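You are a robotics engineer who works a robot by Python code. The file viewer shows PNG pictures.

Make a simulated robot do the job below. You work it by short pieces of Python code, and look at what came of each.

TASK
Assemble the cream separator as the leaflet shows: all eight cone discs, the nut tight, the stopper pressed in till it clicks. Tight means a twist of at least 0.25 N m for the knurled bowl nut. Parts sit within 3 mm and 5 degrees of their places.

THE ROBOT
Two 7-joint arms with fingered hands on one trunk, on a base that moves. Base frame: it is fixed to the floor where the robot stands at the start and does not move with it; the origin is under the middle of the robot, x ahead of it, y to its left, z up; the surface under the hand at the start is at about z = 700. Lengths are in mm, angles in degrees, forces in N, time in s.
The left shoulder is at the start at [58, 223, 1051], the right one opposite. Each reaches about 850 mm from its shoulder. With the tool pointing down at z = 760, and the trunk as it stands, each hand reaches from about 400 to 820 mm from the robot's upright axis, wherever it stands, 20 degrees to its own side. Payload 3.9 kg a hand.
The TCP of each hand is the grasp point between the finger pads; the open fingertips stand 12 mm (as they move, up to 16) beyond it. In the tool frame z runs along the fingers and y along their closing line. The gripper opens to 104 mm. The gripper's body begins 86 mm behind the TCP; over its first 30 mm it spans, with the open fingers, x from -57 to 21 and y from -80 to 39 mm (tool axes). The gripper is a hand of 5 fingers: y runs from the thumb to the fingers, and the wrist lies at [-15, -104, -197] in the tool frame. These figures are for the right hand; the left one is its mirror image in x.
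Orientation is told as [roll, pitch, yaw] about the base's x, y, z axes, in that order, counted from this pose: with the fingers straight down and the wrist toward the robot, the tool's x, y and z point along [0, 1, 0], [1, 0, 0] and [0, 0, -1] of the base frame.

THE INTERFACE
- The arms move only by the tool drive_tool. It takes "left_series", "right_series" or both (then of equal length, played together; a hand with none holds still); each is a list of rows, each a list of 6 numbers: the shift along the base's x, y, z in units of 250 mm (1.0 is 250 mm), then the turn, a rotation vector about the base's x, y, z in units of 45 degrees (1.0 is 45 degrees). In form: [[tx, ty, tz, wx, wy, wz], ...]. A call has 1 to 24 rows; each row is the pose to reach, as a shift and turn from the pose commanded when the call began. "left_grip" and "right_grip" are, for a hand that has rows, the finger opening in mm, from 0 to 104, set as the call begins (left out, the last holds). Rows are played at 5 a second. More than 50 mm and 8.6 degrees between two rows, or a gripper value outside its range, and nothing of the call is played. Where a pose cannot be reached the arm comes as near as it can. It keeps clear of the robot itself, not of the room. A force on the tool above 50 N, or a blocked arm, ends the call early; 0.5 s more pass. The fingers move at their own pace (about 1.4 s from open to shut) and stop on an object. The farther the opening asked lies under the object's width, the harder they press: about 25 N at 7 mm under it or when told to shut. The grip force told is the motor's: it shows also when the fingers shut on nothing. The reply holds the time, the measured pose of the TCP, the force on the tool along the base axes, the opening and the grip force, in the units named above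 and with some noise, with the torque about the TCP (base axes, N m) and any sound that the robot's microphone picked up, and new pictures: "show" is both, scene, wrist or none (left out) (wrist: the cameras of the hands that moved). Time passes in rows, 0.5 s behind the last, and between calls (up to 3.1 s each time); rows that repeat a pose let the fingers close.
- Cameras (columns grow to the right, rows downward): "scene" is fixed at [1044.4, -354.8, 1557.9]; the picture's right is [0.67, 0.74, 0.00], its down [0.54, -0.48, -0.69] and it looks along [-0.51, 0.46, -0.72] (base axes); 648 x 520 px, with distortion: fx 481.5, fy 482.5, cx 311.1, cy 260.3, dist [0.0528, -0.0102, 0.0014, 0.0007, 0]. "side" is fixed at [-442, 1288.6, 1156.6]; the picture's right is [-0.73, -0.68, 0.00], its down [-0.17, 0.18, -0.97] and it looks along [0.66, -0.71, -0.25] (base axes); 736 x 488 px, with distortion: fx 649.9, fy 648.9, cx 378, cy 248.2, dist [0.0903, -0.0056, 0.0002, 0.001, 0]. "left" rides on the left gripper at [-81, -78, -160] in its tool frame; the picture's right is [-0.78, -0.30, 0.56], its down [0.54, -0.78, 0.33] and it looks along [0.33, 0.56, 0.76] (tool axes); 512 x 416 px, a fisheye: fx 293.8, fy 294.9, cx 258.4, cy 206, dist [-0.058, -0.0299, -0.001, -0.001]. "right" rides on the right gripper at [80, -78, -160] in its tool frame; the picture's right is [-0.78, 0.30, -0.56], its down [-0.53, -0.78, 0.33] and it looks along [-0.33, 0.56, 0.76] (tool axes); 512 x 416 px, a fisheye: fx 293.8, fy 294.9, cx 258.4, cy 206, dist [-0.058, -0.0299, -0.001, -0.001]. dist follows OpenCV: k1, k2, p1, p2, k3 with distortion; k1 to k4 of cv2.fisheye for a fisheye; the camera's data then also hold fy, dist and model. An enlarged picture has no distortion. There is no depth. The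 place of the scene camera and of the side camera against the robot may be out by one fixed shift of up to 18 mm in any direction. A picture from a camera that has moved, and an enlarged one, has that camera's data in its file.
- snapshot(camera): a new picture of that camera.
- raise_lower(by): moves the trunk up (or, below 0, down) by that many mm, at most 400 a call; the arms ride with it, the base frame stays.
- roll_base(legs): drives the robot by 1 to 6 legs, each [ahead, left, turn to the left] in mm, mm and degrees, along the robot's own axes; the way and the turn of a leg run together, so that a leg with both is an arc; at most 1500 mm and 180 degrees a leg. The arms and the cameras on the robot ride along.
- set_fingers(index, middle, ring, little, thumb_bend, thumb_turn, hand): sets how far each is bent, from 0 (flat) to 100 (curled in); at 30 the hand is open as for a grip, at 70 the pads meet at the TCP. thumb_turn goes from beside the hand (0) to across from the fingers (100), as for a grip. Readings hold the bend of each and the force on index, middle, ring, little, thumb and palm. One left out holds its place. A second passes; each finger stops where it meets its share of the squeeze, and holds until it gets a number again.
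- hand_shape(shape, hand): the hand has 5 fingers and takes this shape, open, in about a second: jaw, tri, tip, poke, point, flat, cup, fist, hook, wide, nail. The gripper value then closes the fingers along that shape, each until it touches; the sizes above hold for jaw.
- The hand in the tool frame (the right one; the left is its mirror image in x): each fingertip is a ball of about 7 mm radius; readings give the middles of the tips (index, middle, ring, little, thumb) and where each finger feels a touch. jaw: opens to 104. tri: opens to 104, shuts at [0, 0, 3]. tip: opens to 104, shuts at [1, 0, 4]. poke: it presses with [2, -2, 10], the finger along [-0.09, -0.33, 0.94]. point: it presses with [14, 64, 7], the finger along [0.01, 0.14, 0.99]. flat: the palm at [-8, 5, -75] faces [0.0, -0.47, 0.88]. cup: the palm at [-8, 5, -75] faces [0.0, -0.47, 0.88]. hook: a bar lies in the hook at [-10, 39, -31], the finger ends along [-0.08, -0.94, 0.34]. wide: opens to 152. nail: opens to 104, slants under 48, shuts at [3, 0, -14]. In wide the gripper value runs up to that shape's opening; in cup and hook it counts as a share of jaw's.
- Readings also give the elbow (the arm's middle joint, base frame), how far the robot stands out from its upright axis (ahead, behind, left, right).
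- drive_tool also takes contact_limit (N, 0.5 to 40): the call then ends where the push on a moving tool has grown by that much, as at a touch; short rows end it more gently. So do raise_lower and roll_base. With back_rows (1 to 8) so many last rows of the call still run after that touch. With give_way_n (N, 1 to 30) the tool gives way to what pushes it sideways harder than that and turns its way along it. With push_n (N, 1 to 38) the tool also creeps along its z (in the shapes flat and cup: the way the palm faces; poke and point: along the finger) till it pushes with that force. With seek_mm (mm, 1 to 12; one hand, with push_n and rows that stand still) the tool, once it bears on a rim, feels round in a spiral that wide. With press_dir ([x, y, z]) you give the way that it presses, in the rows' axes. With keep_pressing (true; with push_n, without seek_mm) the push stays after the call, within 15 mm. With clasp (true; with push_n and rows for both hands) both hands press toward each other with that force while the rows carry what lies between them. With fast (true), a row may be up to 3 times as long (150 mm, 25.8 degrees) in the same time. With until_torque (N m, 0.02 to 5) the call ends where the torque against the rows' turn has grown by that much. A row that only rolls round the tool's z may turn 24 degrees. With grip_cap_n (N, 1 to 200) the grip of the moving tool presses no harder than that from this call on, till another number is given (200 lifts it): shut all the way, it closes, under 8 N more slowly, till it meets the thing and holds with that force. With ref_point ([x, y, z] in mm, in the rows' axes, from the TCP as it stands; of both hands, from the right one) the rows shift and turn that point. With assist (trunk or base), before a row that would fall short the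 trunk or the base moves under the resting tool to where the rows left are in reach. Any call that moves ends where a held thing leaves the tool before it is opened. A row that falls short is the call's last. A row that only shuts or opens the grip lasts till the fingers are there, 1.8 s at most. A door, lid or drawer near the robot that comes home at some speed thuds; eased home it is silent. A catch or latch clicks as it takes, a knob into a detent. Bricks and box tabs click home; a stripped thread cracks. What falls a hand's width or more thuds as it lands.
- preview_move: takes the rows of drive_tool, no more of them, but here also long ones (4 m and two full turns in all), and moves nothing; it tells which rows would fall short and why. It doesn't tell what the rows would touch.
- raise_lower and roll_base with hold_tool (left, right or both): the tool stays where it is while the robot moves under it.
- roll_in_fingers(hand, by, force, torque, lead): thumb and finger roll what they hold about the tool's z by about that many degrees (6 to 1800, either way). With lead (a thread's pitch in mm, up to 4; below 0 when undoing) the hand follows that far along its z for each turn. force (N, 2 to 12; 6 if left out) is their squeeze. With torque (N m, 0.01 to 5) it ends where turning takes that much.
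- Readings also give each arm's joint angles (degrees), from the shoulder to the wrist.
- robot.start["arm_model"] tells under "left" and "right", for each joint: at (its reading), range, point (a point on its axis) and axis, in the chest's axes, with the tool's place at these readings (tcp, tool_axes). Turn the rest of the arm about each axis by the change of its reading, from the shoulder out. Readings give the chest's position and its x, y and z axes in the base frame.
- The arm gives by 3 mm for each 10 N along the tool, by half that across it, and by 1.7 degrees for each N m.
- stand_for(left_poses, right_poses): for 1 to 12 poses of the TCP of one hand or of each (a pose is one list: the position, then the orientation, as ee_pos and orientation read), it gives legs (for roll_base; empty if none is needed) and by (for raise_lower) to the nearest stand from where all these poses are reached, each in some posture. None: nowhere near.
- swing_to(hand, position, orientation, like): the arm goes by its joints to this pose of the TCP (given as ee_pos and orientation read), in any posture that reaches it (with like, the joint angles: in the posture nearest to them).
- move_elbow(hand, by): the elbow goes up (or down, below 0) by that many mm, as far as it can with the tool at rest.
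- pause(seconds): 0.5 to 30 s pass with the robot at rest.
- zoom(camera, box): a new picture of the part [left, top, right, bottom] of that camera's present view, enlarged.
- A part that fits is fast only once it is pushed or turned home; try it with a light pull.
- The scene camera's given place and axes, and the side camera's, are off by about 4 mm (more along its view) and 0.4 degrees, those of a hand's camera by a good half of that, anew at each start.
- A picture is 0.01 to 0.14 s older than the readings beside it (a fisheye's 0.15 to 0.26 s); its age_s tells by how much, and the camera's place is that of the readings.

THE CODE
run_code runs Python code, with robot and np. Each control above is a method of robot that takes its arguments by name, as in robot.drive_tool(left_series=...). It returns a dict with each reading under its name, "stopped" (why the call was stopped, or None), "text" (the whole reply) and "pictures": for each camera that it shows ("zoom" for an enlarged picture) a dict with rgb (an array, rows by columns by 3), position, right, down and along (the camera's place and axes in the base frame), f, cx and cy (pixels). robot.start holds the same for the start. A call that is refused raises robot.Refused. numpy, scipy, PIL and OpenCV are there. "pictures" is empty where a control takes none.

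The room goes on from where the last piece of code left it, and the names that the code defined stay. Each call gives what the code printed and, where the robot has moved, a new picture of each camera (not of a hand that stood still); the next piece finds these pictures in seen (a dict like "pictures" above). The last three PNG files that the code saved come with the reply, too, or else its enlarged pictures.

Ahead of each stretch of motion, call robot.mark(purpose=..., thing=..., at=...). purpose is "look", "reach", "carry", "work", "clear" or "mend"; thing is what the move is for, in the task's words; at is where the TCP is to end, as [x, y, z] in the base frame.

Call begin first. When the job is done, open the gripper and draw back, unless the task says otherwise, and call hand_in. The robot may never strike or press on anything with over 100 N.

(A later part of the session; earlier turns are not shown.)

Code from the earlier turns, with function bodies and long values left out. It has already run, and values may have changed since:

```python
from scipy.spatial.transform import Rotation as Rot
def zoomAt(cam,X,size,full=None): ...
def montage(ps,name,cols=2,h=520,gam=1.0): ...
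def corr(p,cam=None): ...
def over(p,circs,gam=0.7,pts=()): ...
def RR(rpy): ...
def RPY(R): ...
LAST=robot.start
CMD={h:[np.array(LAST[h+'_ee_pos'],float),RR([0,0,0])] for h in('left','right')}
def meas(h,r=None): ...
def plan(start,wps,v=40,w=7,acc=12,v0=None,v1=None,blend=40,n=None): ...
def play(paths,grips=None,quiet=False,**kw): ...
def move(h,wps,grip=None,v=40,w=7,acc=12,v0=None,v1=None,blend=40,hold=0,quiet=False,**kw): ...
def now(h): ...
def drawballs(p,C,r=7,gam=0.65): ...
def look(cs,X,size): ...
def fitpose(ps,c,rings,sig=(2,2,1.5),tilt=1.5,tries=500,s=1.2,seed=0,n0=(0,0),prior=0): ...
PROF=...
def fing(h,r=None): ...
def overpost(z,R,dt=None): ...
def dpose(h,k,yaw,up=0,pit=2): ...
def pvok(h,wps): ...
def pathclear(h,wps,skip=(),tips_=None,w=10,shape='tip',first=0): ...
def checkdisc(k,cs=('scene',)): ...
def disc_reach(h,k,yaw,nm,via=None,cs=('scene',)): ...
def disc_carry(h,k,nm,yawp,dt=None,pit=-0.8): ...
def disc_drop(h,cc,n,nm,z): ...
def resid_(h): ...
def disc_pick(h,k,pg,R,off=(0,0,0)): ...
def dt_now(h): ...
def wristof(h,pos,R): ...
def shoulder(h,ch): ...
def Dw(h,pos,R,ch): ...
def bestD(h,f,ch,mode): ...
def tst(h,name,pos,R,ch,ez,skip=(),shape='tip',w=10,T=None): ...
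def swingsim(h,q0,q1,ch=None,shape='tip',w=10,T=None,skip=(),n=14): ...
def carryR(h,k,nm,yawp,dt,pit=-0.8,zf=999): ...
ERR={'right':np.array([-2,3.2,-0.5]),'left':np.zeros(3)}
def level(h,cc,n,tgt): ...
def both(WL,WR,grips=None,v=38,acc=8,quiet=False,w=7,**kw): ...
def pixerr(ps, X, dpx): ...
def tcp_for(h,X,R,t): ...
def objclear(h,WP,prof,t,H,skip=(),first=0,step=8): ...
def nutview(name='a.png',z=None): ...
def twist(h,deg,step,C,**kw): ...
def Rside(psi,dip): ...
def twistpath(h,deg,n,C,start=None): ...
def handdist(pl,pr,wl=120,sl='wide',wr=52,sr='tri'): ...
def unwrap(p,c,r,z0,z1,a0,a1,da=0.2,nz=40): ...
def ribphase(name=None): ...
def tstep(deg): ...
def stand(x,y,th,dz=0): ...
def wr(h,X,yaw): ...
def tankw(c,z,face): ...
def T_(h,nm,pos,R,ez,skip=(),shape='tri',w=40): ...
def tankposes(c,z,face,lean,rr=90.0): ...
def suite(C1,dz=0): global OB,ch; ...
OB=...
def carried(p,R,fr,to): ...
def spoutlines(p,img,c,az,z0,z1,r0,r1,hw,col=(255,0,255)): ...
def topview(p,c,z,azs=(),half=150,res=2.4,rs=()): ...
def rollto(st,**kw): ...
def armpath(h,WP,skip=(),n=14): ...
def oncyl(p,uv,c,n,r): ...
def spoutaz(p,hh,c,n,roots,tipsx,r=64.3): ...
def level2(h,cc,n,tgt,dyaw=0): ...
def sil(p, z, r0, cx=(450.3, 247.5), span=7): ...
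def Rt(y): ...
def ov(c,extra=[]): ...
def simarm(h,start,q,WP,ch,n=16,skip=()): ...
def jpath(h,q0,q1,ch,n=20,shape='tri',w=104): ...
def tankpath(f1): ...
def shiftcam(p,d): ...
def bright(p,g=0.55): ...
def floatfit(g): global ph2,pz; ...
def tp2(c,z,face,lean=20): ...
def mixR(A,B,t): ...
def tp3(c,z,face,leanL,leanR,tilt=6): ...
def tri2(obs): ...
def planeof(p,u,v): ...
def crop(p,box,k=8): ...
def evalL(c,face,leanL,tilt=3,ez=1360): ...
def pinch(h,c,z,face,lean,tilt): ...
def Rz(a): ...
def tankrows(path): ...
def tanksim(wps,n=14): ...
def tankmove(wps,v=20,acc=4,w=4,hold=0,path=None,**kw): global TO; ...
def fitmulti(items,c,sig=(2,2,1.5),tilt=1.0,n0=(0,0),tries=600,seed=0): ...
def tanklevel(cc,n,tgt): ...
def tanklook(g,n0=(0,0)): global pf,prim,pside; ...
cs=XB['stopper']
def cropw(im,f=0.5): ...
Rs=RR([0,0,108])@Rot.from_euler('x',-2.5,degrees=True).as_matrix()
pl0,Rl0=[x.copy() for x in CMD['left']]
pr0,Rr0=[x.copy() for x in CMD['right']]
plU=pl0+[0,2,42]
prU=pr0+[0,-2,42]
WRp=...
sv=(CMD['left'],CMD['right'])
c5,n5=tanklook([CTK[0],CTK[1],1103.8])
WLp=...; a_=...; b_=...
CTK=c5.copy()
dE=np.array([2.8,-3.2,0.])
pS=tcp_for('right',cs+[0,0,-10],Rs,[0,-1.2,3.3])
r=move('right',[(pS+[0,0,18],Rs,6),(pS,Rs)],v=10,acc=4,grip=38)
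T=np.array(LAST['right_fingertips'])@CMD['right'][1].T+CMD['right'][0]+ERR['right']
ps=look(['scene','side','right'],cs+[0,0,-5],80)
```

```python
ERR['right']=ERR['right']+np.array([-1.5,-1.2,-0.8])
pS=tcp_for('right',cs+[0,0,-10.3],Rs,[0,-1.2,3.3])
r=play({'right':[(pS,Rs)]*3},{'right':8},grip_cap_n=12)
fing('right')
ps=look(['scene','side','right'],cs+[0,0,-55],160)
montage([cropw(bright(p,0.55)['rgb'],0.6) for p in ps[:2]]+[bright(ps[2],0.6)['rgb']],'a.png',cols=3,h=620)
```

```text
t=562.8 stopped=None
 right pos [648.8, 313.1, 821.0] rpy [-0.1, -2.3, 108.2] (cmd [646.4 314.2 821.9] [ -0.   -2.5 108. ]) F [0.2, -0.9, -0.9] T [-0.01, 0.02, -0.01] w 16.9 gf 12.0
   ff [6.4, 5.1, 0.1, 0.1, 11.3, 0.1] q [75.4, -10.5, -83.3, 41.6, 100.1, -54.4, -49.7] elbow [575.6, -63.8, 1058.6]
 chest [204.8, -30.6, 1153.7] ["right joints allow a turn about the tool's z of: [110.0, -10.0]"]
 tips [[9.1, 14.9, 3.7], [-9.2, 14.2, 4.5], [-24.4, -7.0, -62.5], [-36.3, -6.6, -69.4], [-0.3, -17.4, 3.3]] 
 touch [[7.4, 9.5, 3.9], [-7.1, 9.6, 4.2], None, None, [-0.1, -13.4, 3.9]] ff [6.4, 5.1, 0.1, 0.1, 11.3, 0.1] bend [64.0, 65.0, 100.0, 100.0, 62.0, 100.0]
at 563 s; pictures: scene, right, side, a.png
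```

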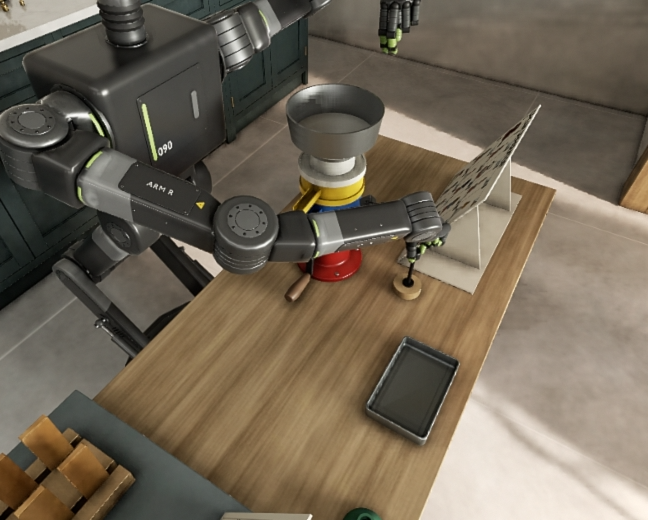

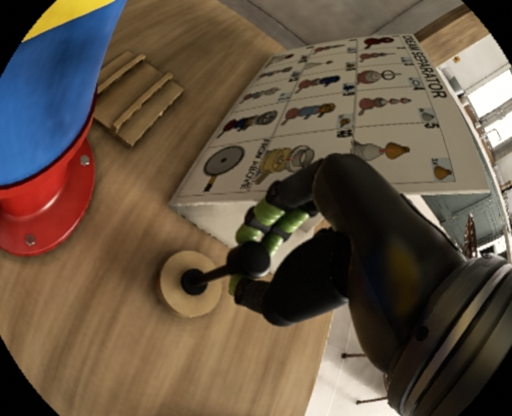

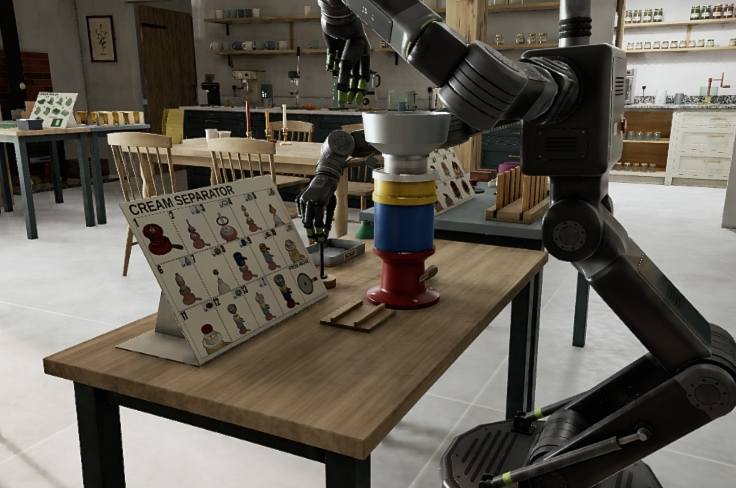

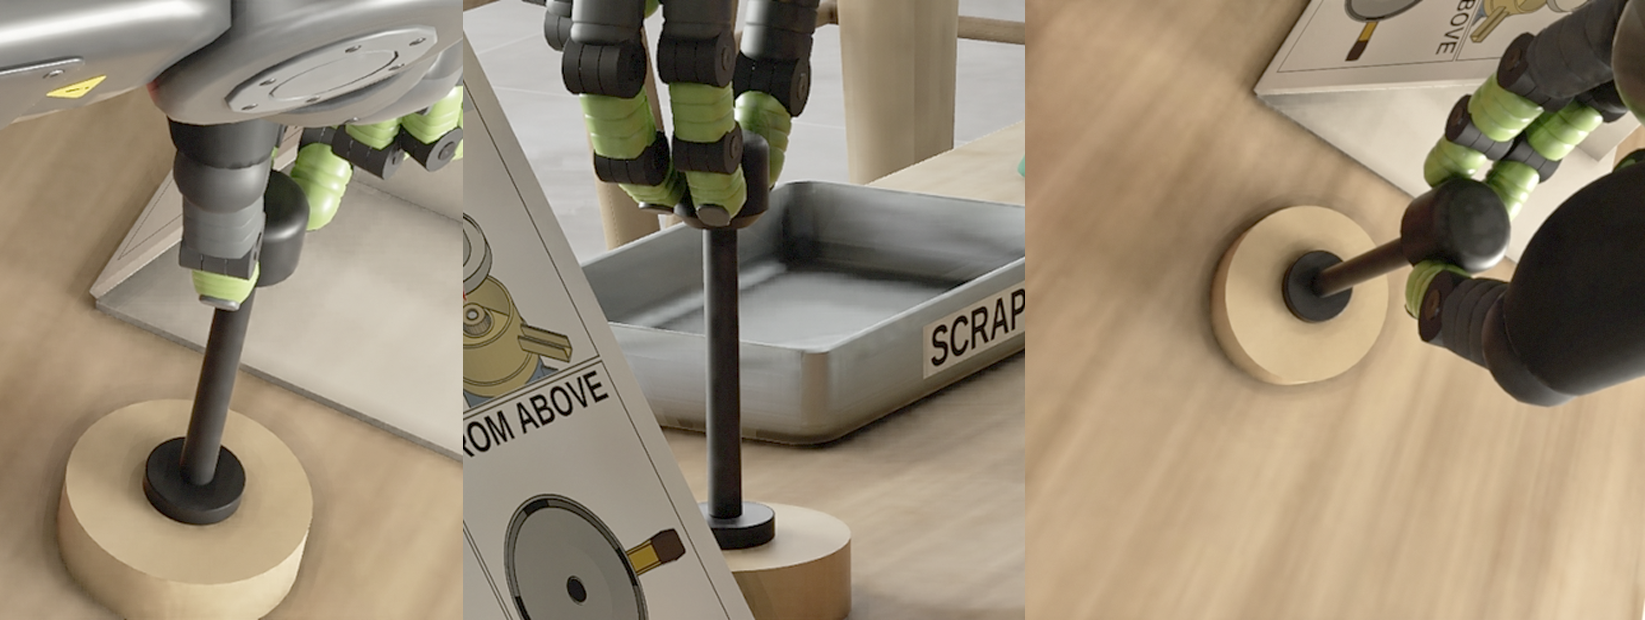

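```python
p0=CMD['right'][0].copy()
robot.mark(purpose='carry',thing='stopper',at=[452,246,1124])
r=move('right',[(p0+[0,0,38],Rs)],v=7,acc=2)
fing('right'); OB.pop('stopper',None)
g=cs+[0,0,38]
ps=look(['scene','side','right'],g+[0,0,-75],190)
montage([cropw(bright(p,0.55)['rgb'],0.6) for p in ps[:2]]+[bright(ps[2],0.6)['rgb']],'a.png',cols=3,h=620)
pp=look(['scene','side','right'],g+[0,0,-118],55)
montage([cropw(bright(p,0.5)['rgb'],0.75) for p in pp[:2]]+[bright(pp[2],0.6)['rgb']],'b.png',cols=3,h=560)
```

```text
t=564.6 stopped=None
 right pos [647.9, 312.8, 859.9] rpy [-0.1, -2.3, 108.2] (cmd [646.4 314.2 859.9] [ -0.   -2.5 108. ]) F [0.4, 0.4, -0.3] T [0.0, -0.03, -0.02] w 16.9 gf 12.3
   ff [6.3, 5.4, 0.0, 0.0, 11.6, 0.0] q [79.8, -8.6, -84.2, 46.3, 101.8, -55.8, -45.3] elbow [590.5, -73.2, 1077.9]
 chest [205.0, -30.5, 1153.3] ["right joints allow a turn about the tool's z of: [110.0, -20.0]"]
 tips [[9.1, 13.5, 4.2], [-9.2, 14.2, 4.5], [-24.8, -4.3, -64.9], [-37.0, -4.2, -70.4], [-0.3, -17.4, 3.3]] 
 touch [[6.6, 9.6, 4.3], [-6.8, 10.1, 4.4], None, None, [0.5, -12.5, 2.6]] ff [6.3, 5.4, 0.0, 0.0, 11.6, 0.0] bend [64.0, 65.0, 100.0, 100.0, 62.0, 100.0]
at 565 s; pictures: scene, right, side, a.png, b.png
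```

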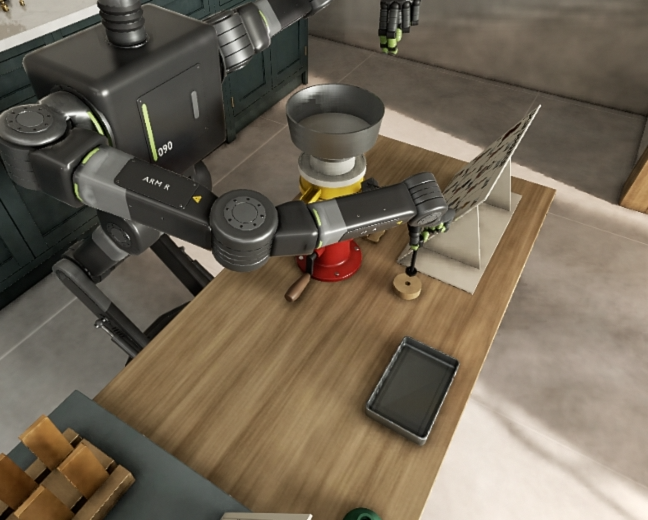

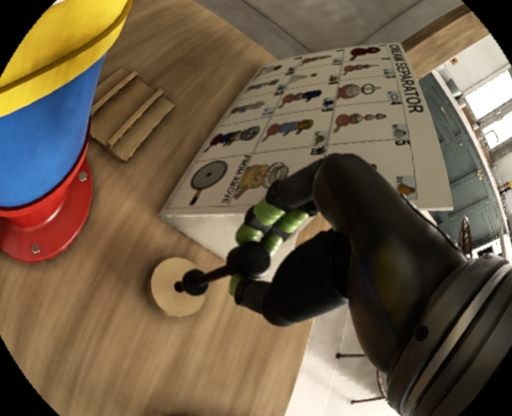

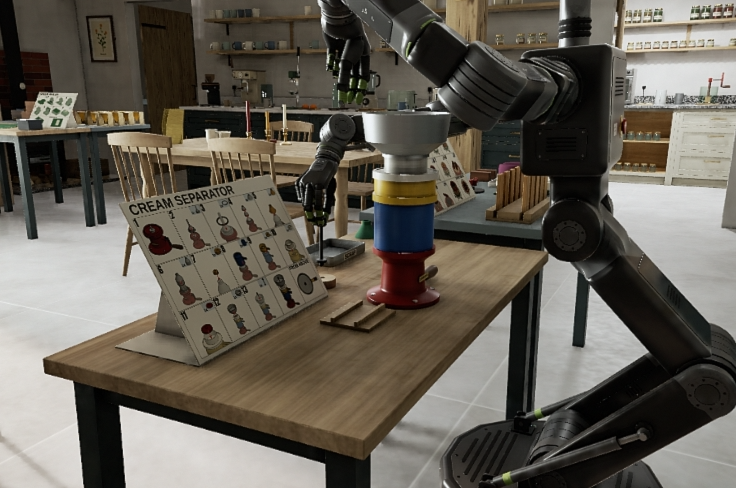

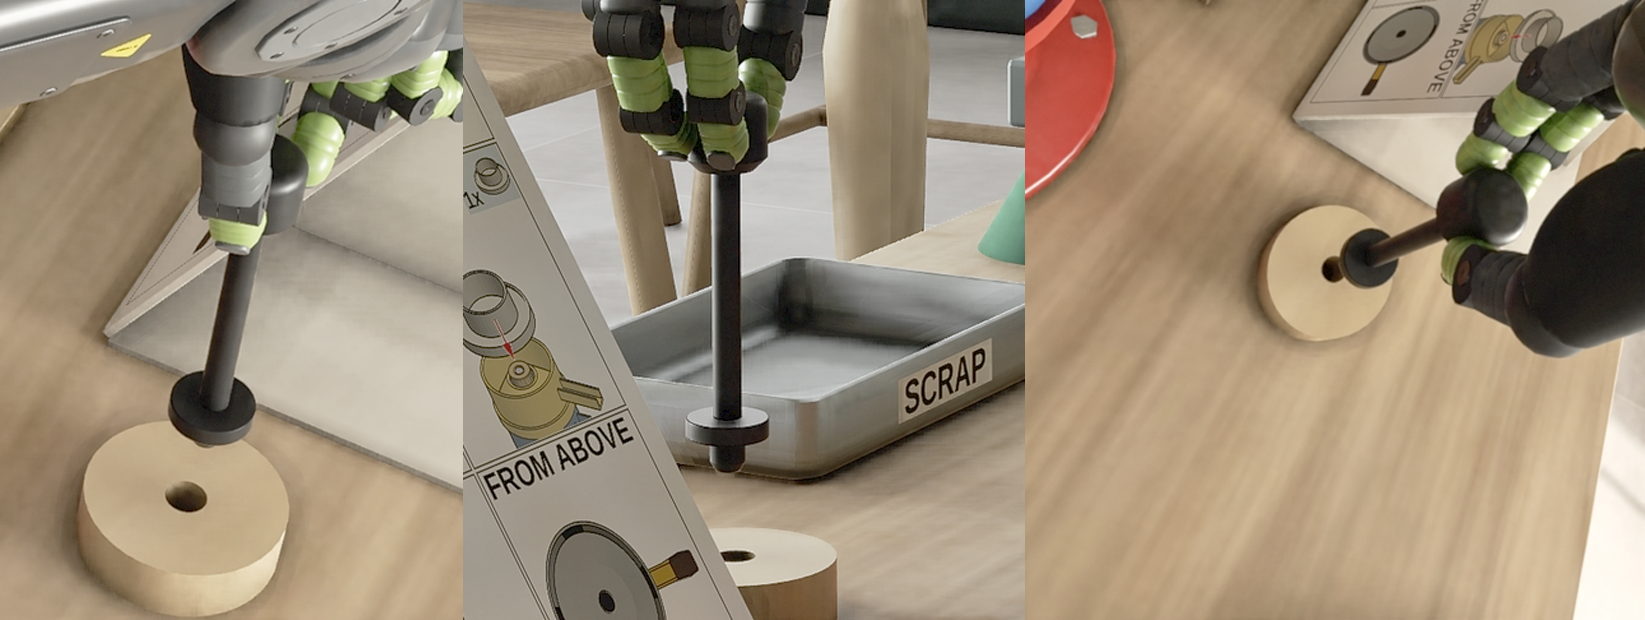

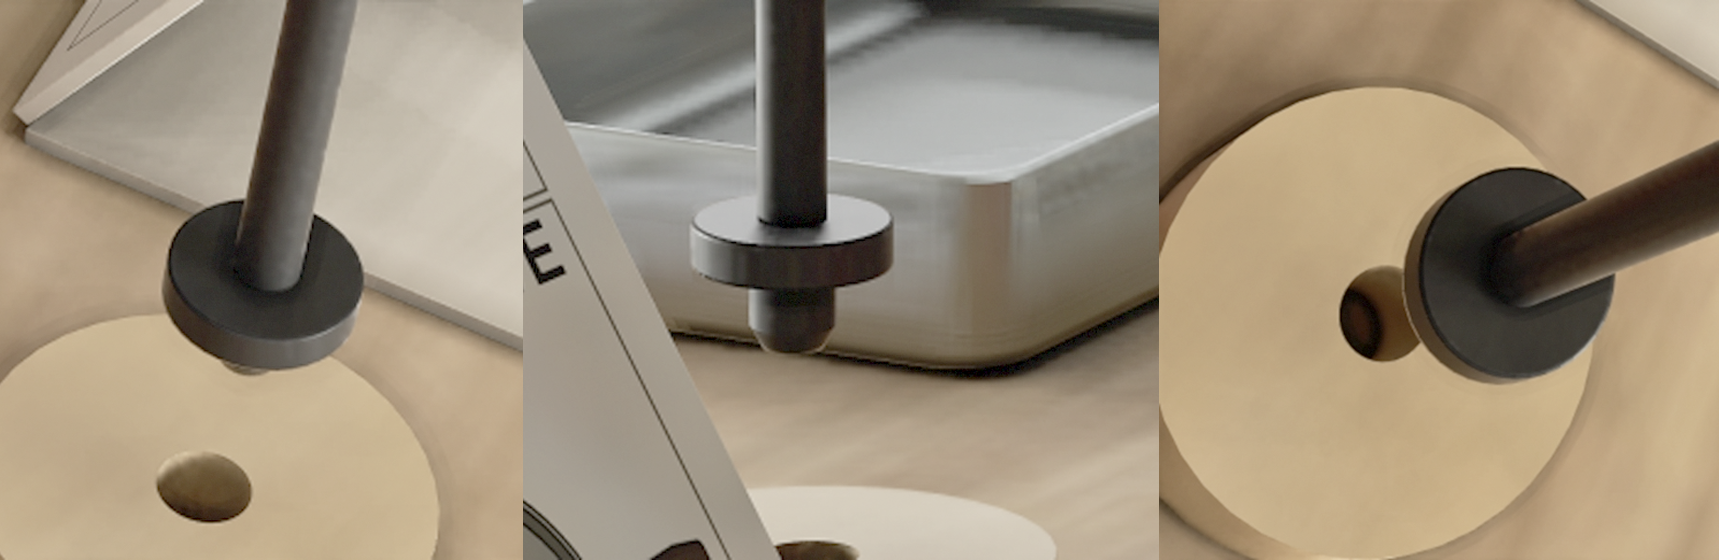

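```python
def stopfit(g,cams=('scene','side'),n0=(0,0)):
    global pst
    pst=look(list(cams),np.array(g)+[0,0,-62],150)
    rings=[(-101.7,12.9),(-107.5,12.9),(-18.5,12.6),(-60,4.5),(-40,4.5),(-80,4.5)]
    items=[(bright(p,0.6),rings[:3]) for p in pst]
    c_,n_=fitmulti(items,g,sig=(1.5,1.5,1),tilt=0.8,n0=n0,tries=900)
    print('collar',(c_-n_*107.5).round(2).tolist(),'tip',(c_-n_*118).round(2).tolist())
    montage([cropw(over(bright(p,0.55),[(c_+n_*dz,r_,n_) for dz,r_ in [(-0.3,10.5),(-18.5,12.6),(-101.7,12.9),(-107.5,12.9),(-118,3.7)]]),0.5) for p in pst],'a.png',cols=len(pst),h=900)
    return c_,n_
c1,n1=stopfit(cs+[0.5,0.5,38])
PROF['stopper']=[(0,0),(5.5,0),(5.5,10.5),(13,10.5),(13,16.5),(4.5,16.5),(4.5,96),(12.6,99),(12.6,118),(0,118)]
tS=Rs.T@(c1-CMD['right'][0]-ERR['right']); print(tS)
pH,RH=level2('right',c1,n1,[CTK[0]+1,CTK[1],1238],dyaw=-34); print(pH,RPY(RH))
p0=CMD['right'][0].copy()
WP=[(p0+[4,-36,130],Rs,50),(np.array([622,232,1235.]),mixR(Rs,RH,0.35),70),(pH+[60,-6,10],mixR(Rs,RH,0.85),40),(pH,RH)]
print(pvok('right',WP),objclear('right',WP,PROF['stopper'],tS,118,first=2,step=4),pathclear('right',WP,skip=('stand',),w=25,shape='tri'))
for a_ in armpath('right',WP,n=8): print(a_)
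```

```text
fit [645.25, 312.46, 866.91] tilt [-0.66, -0.39] foot [646.31, 313.08, 774.92] score 2.88
collar [646.48, 313.19, 759.42] tip [646.61, 313.26, 748.92]
[ 0.  -0.4 -8.2]
[ 452.4  248.3 1231. ] [ 0.7 -2.3 74. ]
True (24.5, 'tank', 37, array([ 543.,  239., 1247.])) (34.0, 'leaflet', 0)
([595, -83, 1094], 'tank', 114, -57)
([612, -107, 1132], 'tank', 130, -61)
([618, -125, 1176], 'tank', 166, -65)
([615, -137, 1222], 'tank', 216, -70)
([602, -142, 1268], 'tank', 269, -75)
([585, -153, 1310], 'tank', 283, -73)
([561, -146, 1344], 'tank', 276, -70)
([549, -138, 1355], 'tank', 272, -70)
at 565 s; pictures: scene, side, a.png
```

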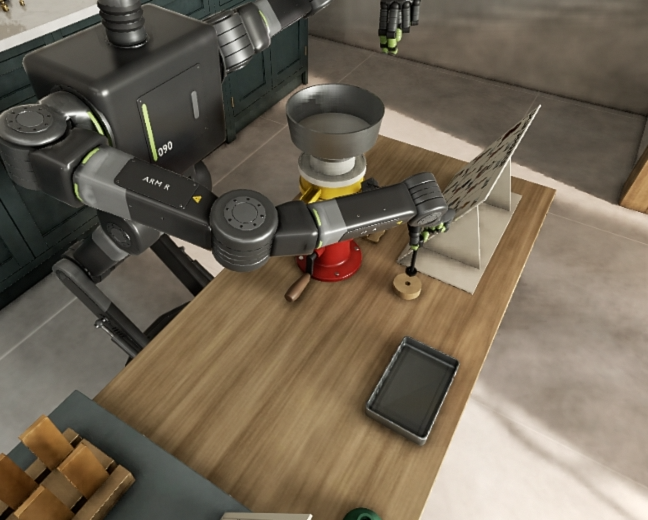

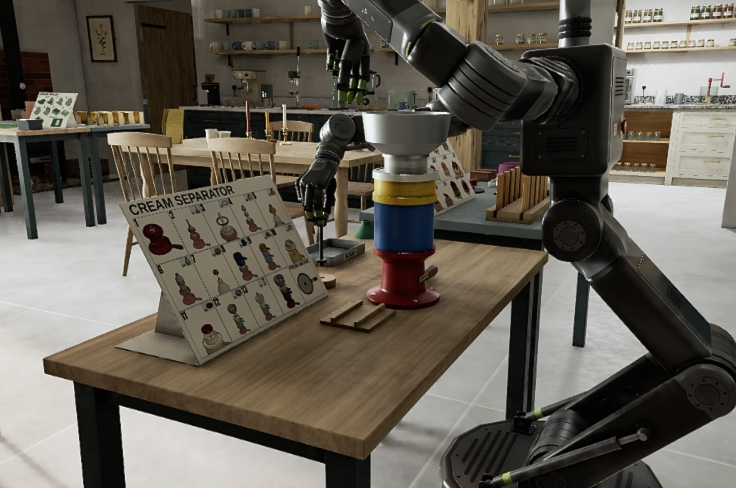

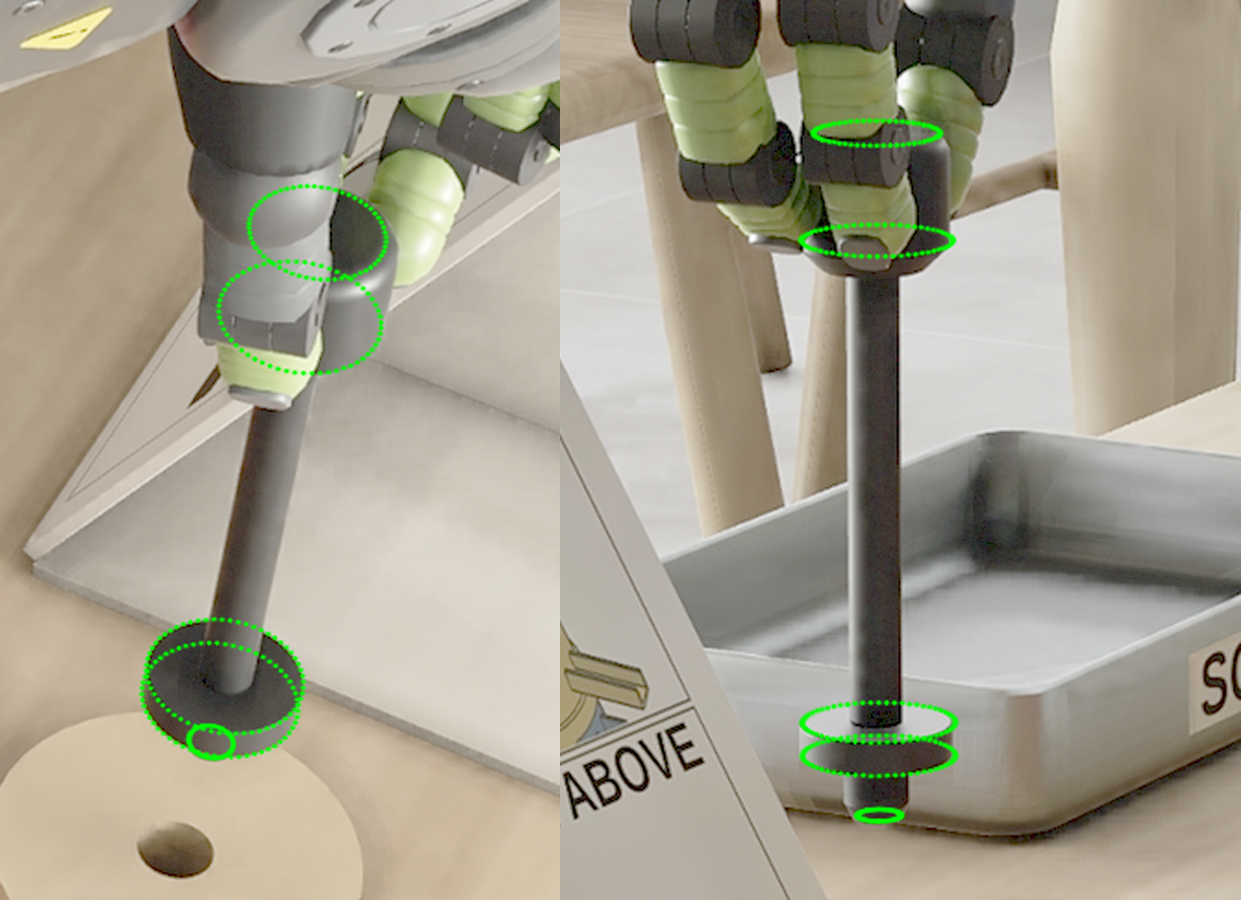

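```python
r=move('right',WP,v=30,acc=4,hold=1)
fing('right')
c2,n2=stopfit([CTK[0],CTK[1],1238])
now('right'); phh=corr(zoomAt('right',np.array([CTK[0],CTK[1],1070]),200))
montage([bright(phh,0.7)['rgb']],'b.png',cols=1,h=700)
```

```text
t=571.1 stopped=None
 right pos [454.7, 247.0, 1230.8] rpy [0.4, -2.1, 74.5] (cmd [ 452.4  248.3 1231. ] [ 0.7 -2.3 74. ]) F [-0.5, -0.4, -0.4] T [0.02, -0.03, 0.0] w 14.9 gf 11.7
   ff [6.7, 5.8, 0.0, 0.0, 11.5, 0.0] q [134.7, 1.7, -81.3, 89.9, 107.4, -66.5, 41.2] elbow [539.6, -149.1, 1370.3]
 chest [203.3, -30.1, 1153.8] ["right joints allow a turn about the tool's z of: [70.0, -90.0]"]
 tips [[9.4, 15.3, 5.0], [-8.3, 13.9, 3.2], [-24.1, -4.2, -65.2], [-37.0, -4.2, -70.4], [-0.3, -17.4, 3.3]] 
 touch [[6.6, 10.0, 4.5], [-5.9, 9.6, 3.7], None, None, [0.8, -13.5, 2.6]] ff [6.7, 5.8, 0.0, 0.0, 11.5, 0.0] bend [63.0, 64.0, 100.0, 100.0, 62.0, 100.0]
fit [452.86, 247.3, 1235.57] tilt [1.77, -0.07] foot [450.01, 247.42, 1143.61] score 2.97
collar [449.53, 247.44, 1128.12] tip [449.2, 247.45, 1117.62]
at 571 s; pictures: scene, right, side, a.png, b.png
```

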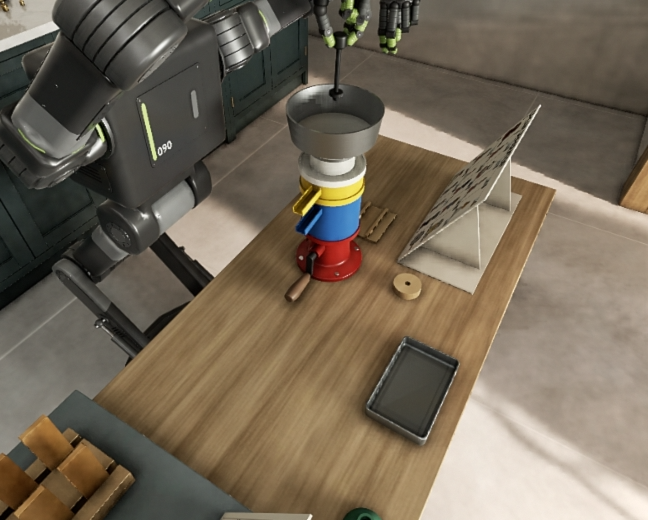

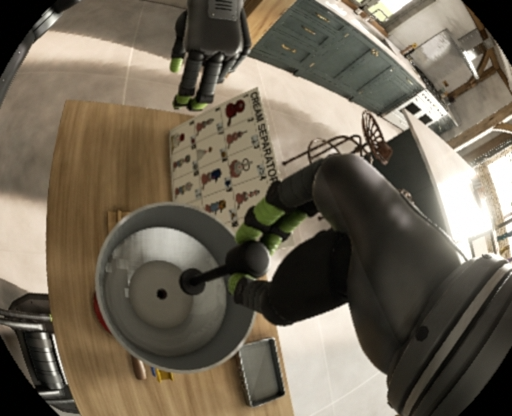

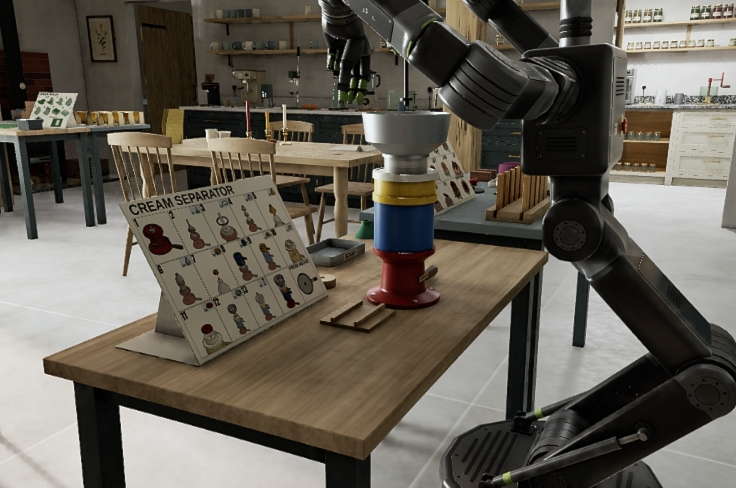

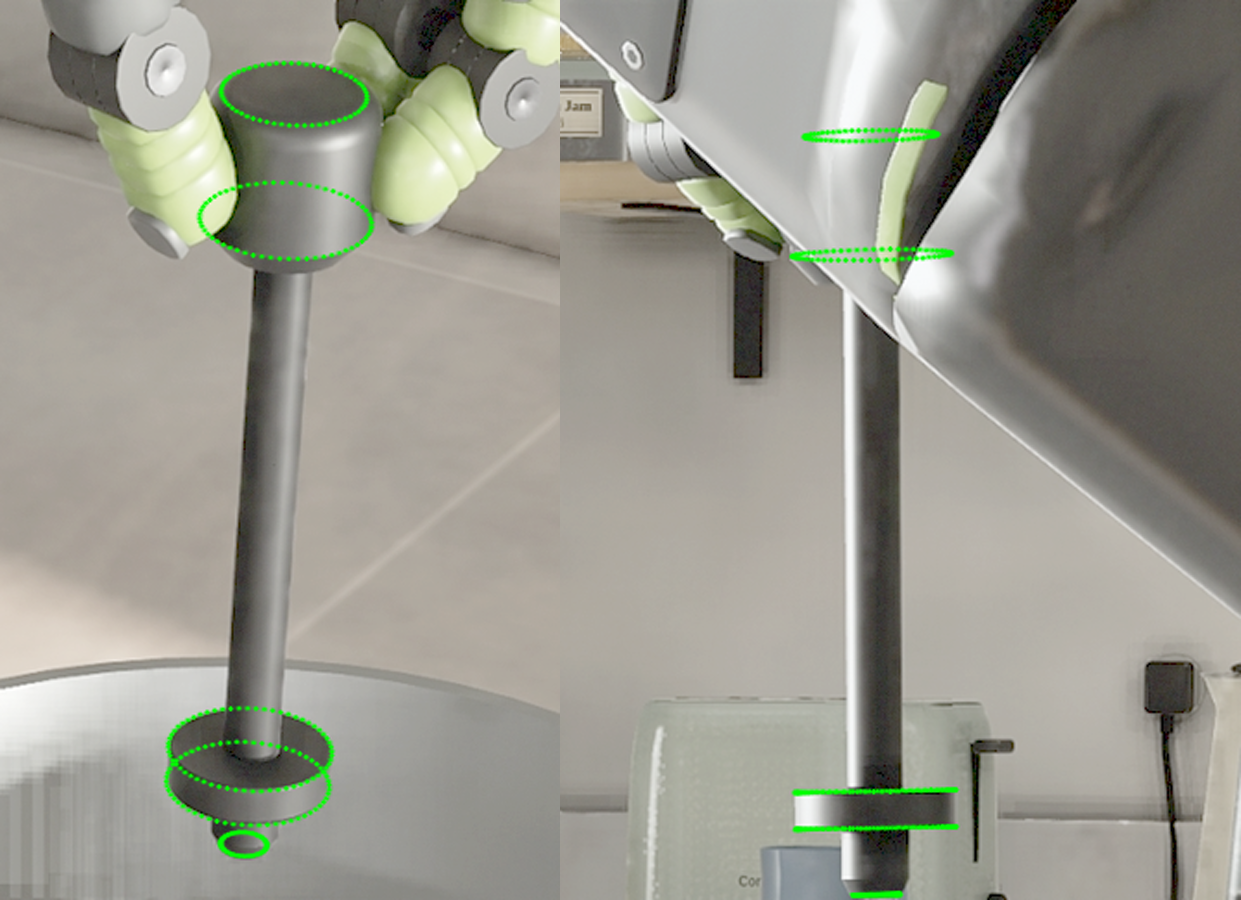

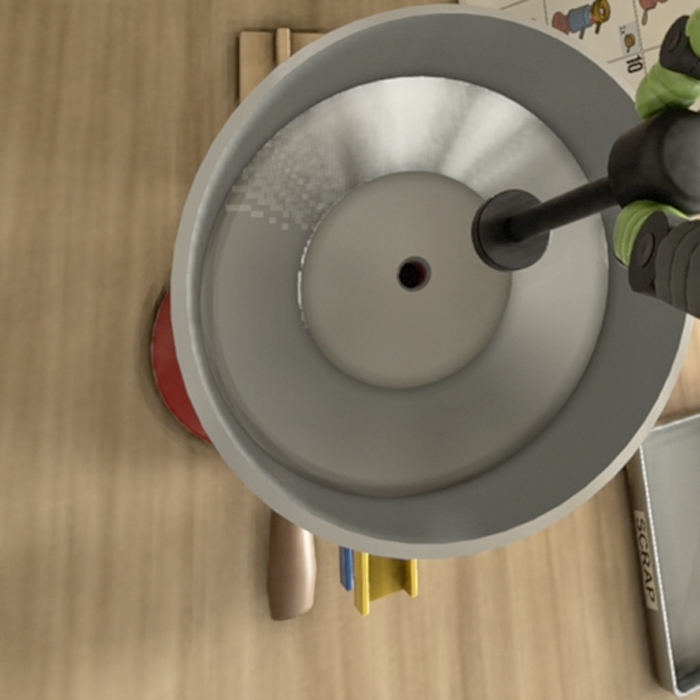

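```python
def handrel(g,n0=(0,0),name='b.png'):
    now('right'); p=corr(zoomAt('right',np.array([CTK[0],CTK[1],1075]),215)); pb=bright(p,0.7)
    ck,nk=fitpose([pb],CTK,[(0,92.0),(0,88.7),(-82.3,45),(-82.3,7.1)],sig=(4,4,3),tilt=0.7,tries=1200)
    ax=np.cross(nk,[0,0,1]); Q=Rot.from_rotvec(ax).as_matrix(); q=dict(pb)
    q['position']=CTK+Q@(np.array(p['position'])-ck)
    for k in('right','down','along'): q[k]=Q@np.array(p[k])
    return q
qh_=handrel(c2)
STR=[(-101.7,12.9),(-107.5,12.9),(-18.5,12.6)]
c2b,n2b=fitmulti([(bright(pst[0],0.6),STR+[(-0.3,10.5)]),(bright(pst[1],0.6),STR[:2]),(qh_,STR[:1]+[(-2.5,12.6)])],c2,sig=(1,1,0.7),tilt=0.6,n0=(1.6,0))
print('tip',c2b-n2b*118)
montage([over(qh_,[(CTK+[0,0,dz],r_,np.array([0,0,1.])) for dz,r_ in[(0,92),(-82.3,45),(-82.3,7.1)]]+[(c2b+n2b*dz,r_,n2b) for dz,r_ in STR+[(-2.5,12.6)]])],'b.png',cols=1,h=900)
```

```text
fit [454.22, 242.54, 1099.73] tilt [1.07, -1.22] score 3.40
fit [452.93, 247.61, 1235.56] tilt [1.83, 0.03] foot [450.0, 247.56, 1143.61] score 2.74
tip [ 449.2  247.5 1117.6]
at 571 s; pictures: b.png
```

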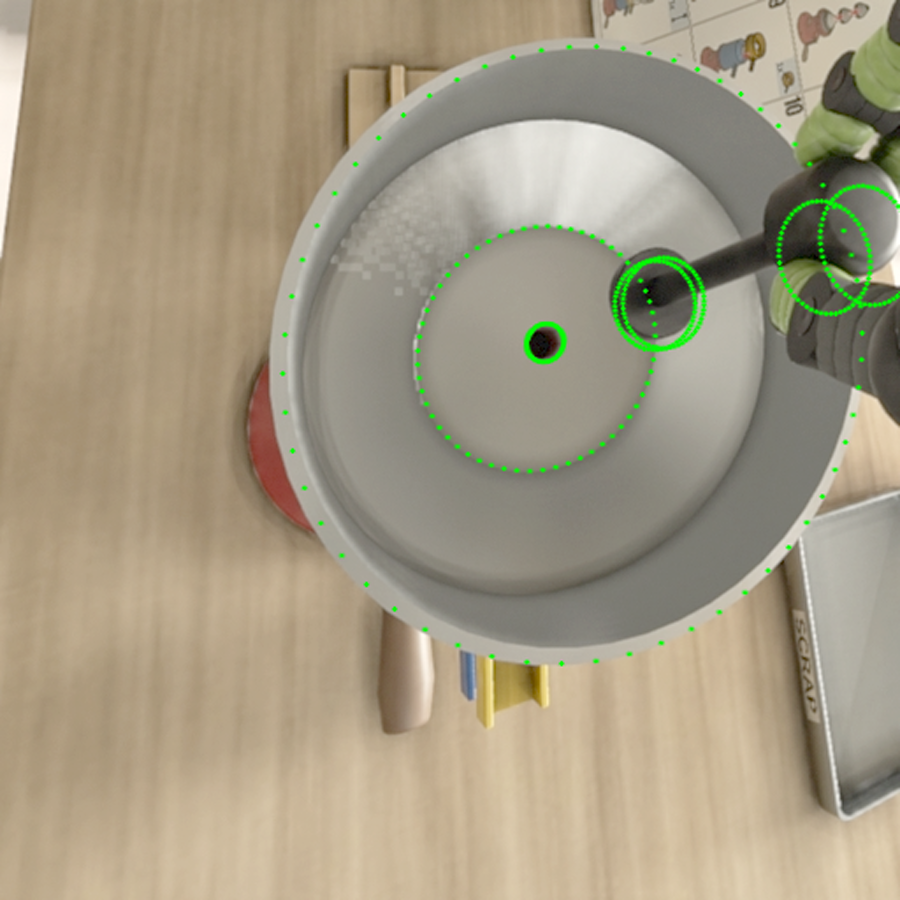

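```python
HOLE=np.array([CTK[0],CTK[1]+0.1,CTK[2]-82.3])
pB,RB=level2('right',c2,n2,HOLE+[0,0,118+8])
robot.mark(purpose='carry',thing='stopper',at=(pB-[0,0,18]).tolist())
r=move('right',[(pB+[0,0,55],RB,20),(pB,RB)],v=16,acc=4,hold=1)
fing('right')
g=HOLE+[0,0,126]
pk=look(['scene','side'],g+[0,0,-25],80)
now('right'); ph=corr(zoomAt('right',HOLE+[0,0,12],75))
nz=np.array([0,0,1.])
montage([cropw(over(bright(p,0.55),[(g+nz*dz,r_,nz) for dz,r_ in [(-0.3,10.5),(-18.5,12.6),(-35,4.5),(-60,4.5)]]),0.6) for p in pk]+[bright(ph,0.7)['rgb']],'a.png',cols=3,h=640)
```

```text
t=573.2 stopped=None
 right pos [451.3, 245.5, 1142.2] rpy [-1.1, -2.5, 74.1] (cmd [ 449.6  247.7 1142.8] [-1.  -2.8 74. ]) F [-0.4, 0.0, -0.6] T [0.01, -0.02, 0.02] w 14.7 gf 11.7
   ff [6.5, 5.8, 0.1, 0.0, 11.5, 0.1] q [131.9, 1.9, -89.6, 102.5, 96.8, -56.7, 52.8] elbow [552.8, -148.6, 1355.4]
 chest [203.7, -29.6, 1151.3] ["right joints allow a turn about the tool's z of: [60.0, -110.0]"]
 tips [[9.4, 15.3, 5.0], [-8.3, 13.9, 3.2], [-24.1, -4.2, -65.2], [-37.0, -4.2, -70.4], [-0.3, -17.4, 3.3]] 
 touch [[6.8, 9.7, 3.7], [-5.7, 9.9, 4.0], None, None, [-0.1, -12.8, 4.1]] ff [6.5, 5.8, 0.1, 0.0, 11.5, 0.1] bend [64.0, 64.0, 100.0, 100.0, 63.0, 100.0]
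at 573 s; pictures: scene, right, side, a.png
```

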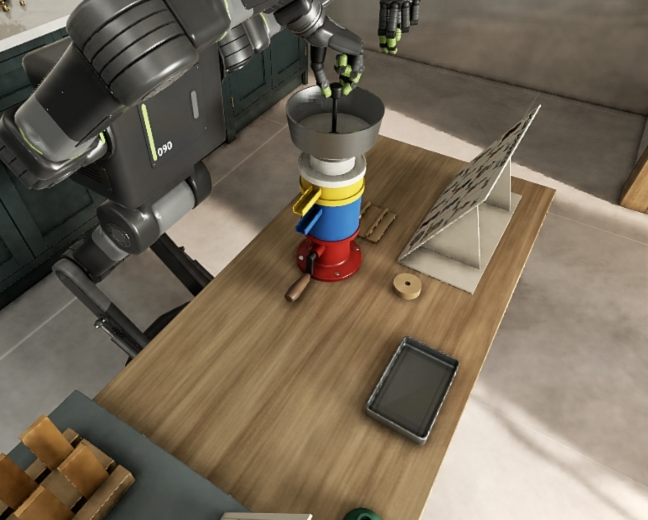

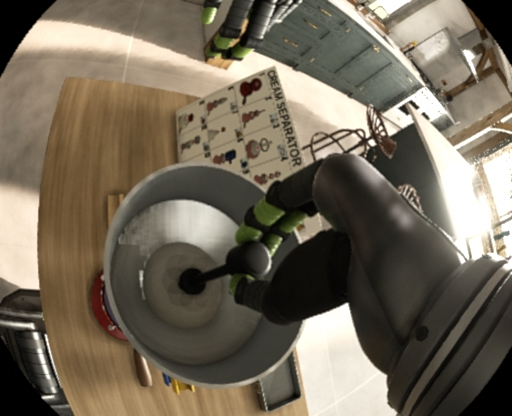

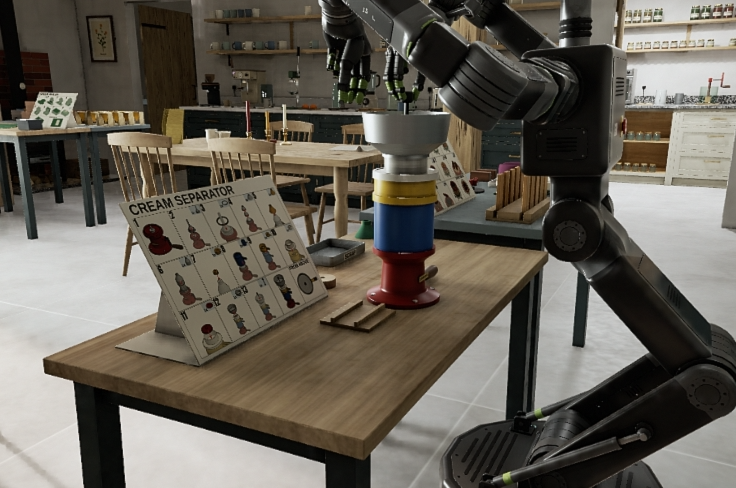

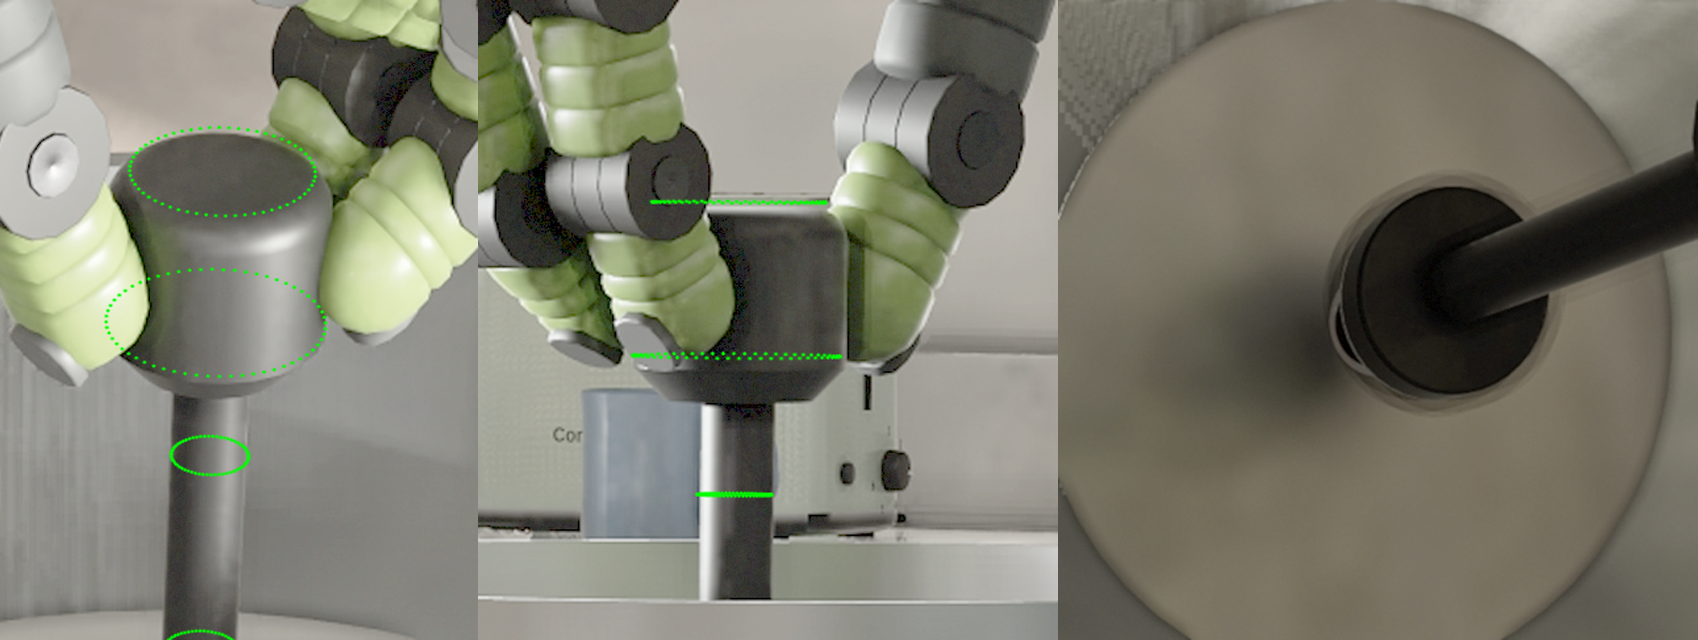

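```python
p0,R_=[x.copy() for x in CMD['right']]; d=np.array([-0.3,0.5,0]); zB=meas('right')[0][2]
rows=[(p0+d+[0,0,-z],R_) for z in (2,4.5,7,8.5,10,11.5,13,14.5,16,17.5,19,20.5)]
robot.mark(purpose='work',thing='stopper',at=(p0+d-[0,0,18.5]).tolist())
r=play({'right':rows},contact_limit=3.5,grip_cap_n=20)
print('sunk',zB-meas('right')[0][2],[l for l in r['text'].split('\n') if 'sound' in l.lower() or 'click' in l.lower()])
fing('right')
def knoblook(top):
    g=np.array([HOLE[0],HOLE[1],top])
    pk=look(['scene','side'],[g[0],g[1],1118],70)
    now('right'); ph=corr(zoomAt('right',HOLE+[0,0,5],60))
    montage([cropw(over(bright(p,0.55),[(g+nz*dz,r_,nz) for dz,r_ in [(-0.3,10.5),(-18.5,12.6),(-35,4.5),(-60,4.5)]]),0.6) for p in pk]+[bright(ph,0.7)['rgb']],'a.png',cols=3,h=640)
    return pk
pk=knoblook(1147.5-(zB-meas('right')[0][2]))
```

```text
t=576.2 stopped=None
 right pos [451.0, 246.6, 1122.3] rpy [-1.0, -2.7, 74.1] (cmd [ 449.3  248.2 1122.3] [-1.  -2.8 74. ]) F [0.0, 0.2, 2.3] T [0.03, -0.02, -0.03] w 12.7 gf 16.6
   ff [10.4, 10.4, 0.1, 0.0, 18.7, 0.0] q [130.8, 1.6, -91.2, 104.5, 93.7, -55.2, 55.5] elbow [552.6, -146.0, 1349.7]
 chest [204.0, -29.7, 1151.3] ["right joints allow a turn about the tool's z of: [60.0, -120.0]", 'heard: snap']
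sunk 19.90000000000009 []
 tips [[9.7, 12.8, 5.7], [-8.3, 13.9, 3.2], [-24.1, -4.2, -65.2], [-37.0, -4.2, -70.4], [-0.4, -17.2, 3.2]] 
 touch [[7.8, 10.8, 5.6], [-7.0, 10.3, 5.1], None, None, [1.1, -13.1, 3.0]] ff [10.4, 10.4, 0.1, 0.0, 18.7, 0.0] bend [64.0, 64.0, 100.0, 100.0, 62.0, 100.0]
at 576 s; pictures: scene, right, side, a.png
```

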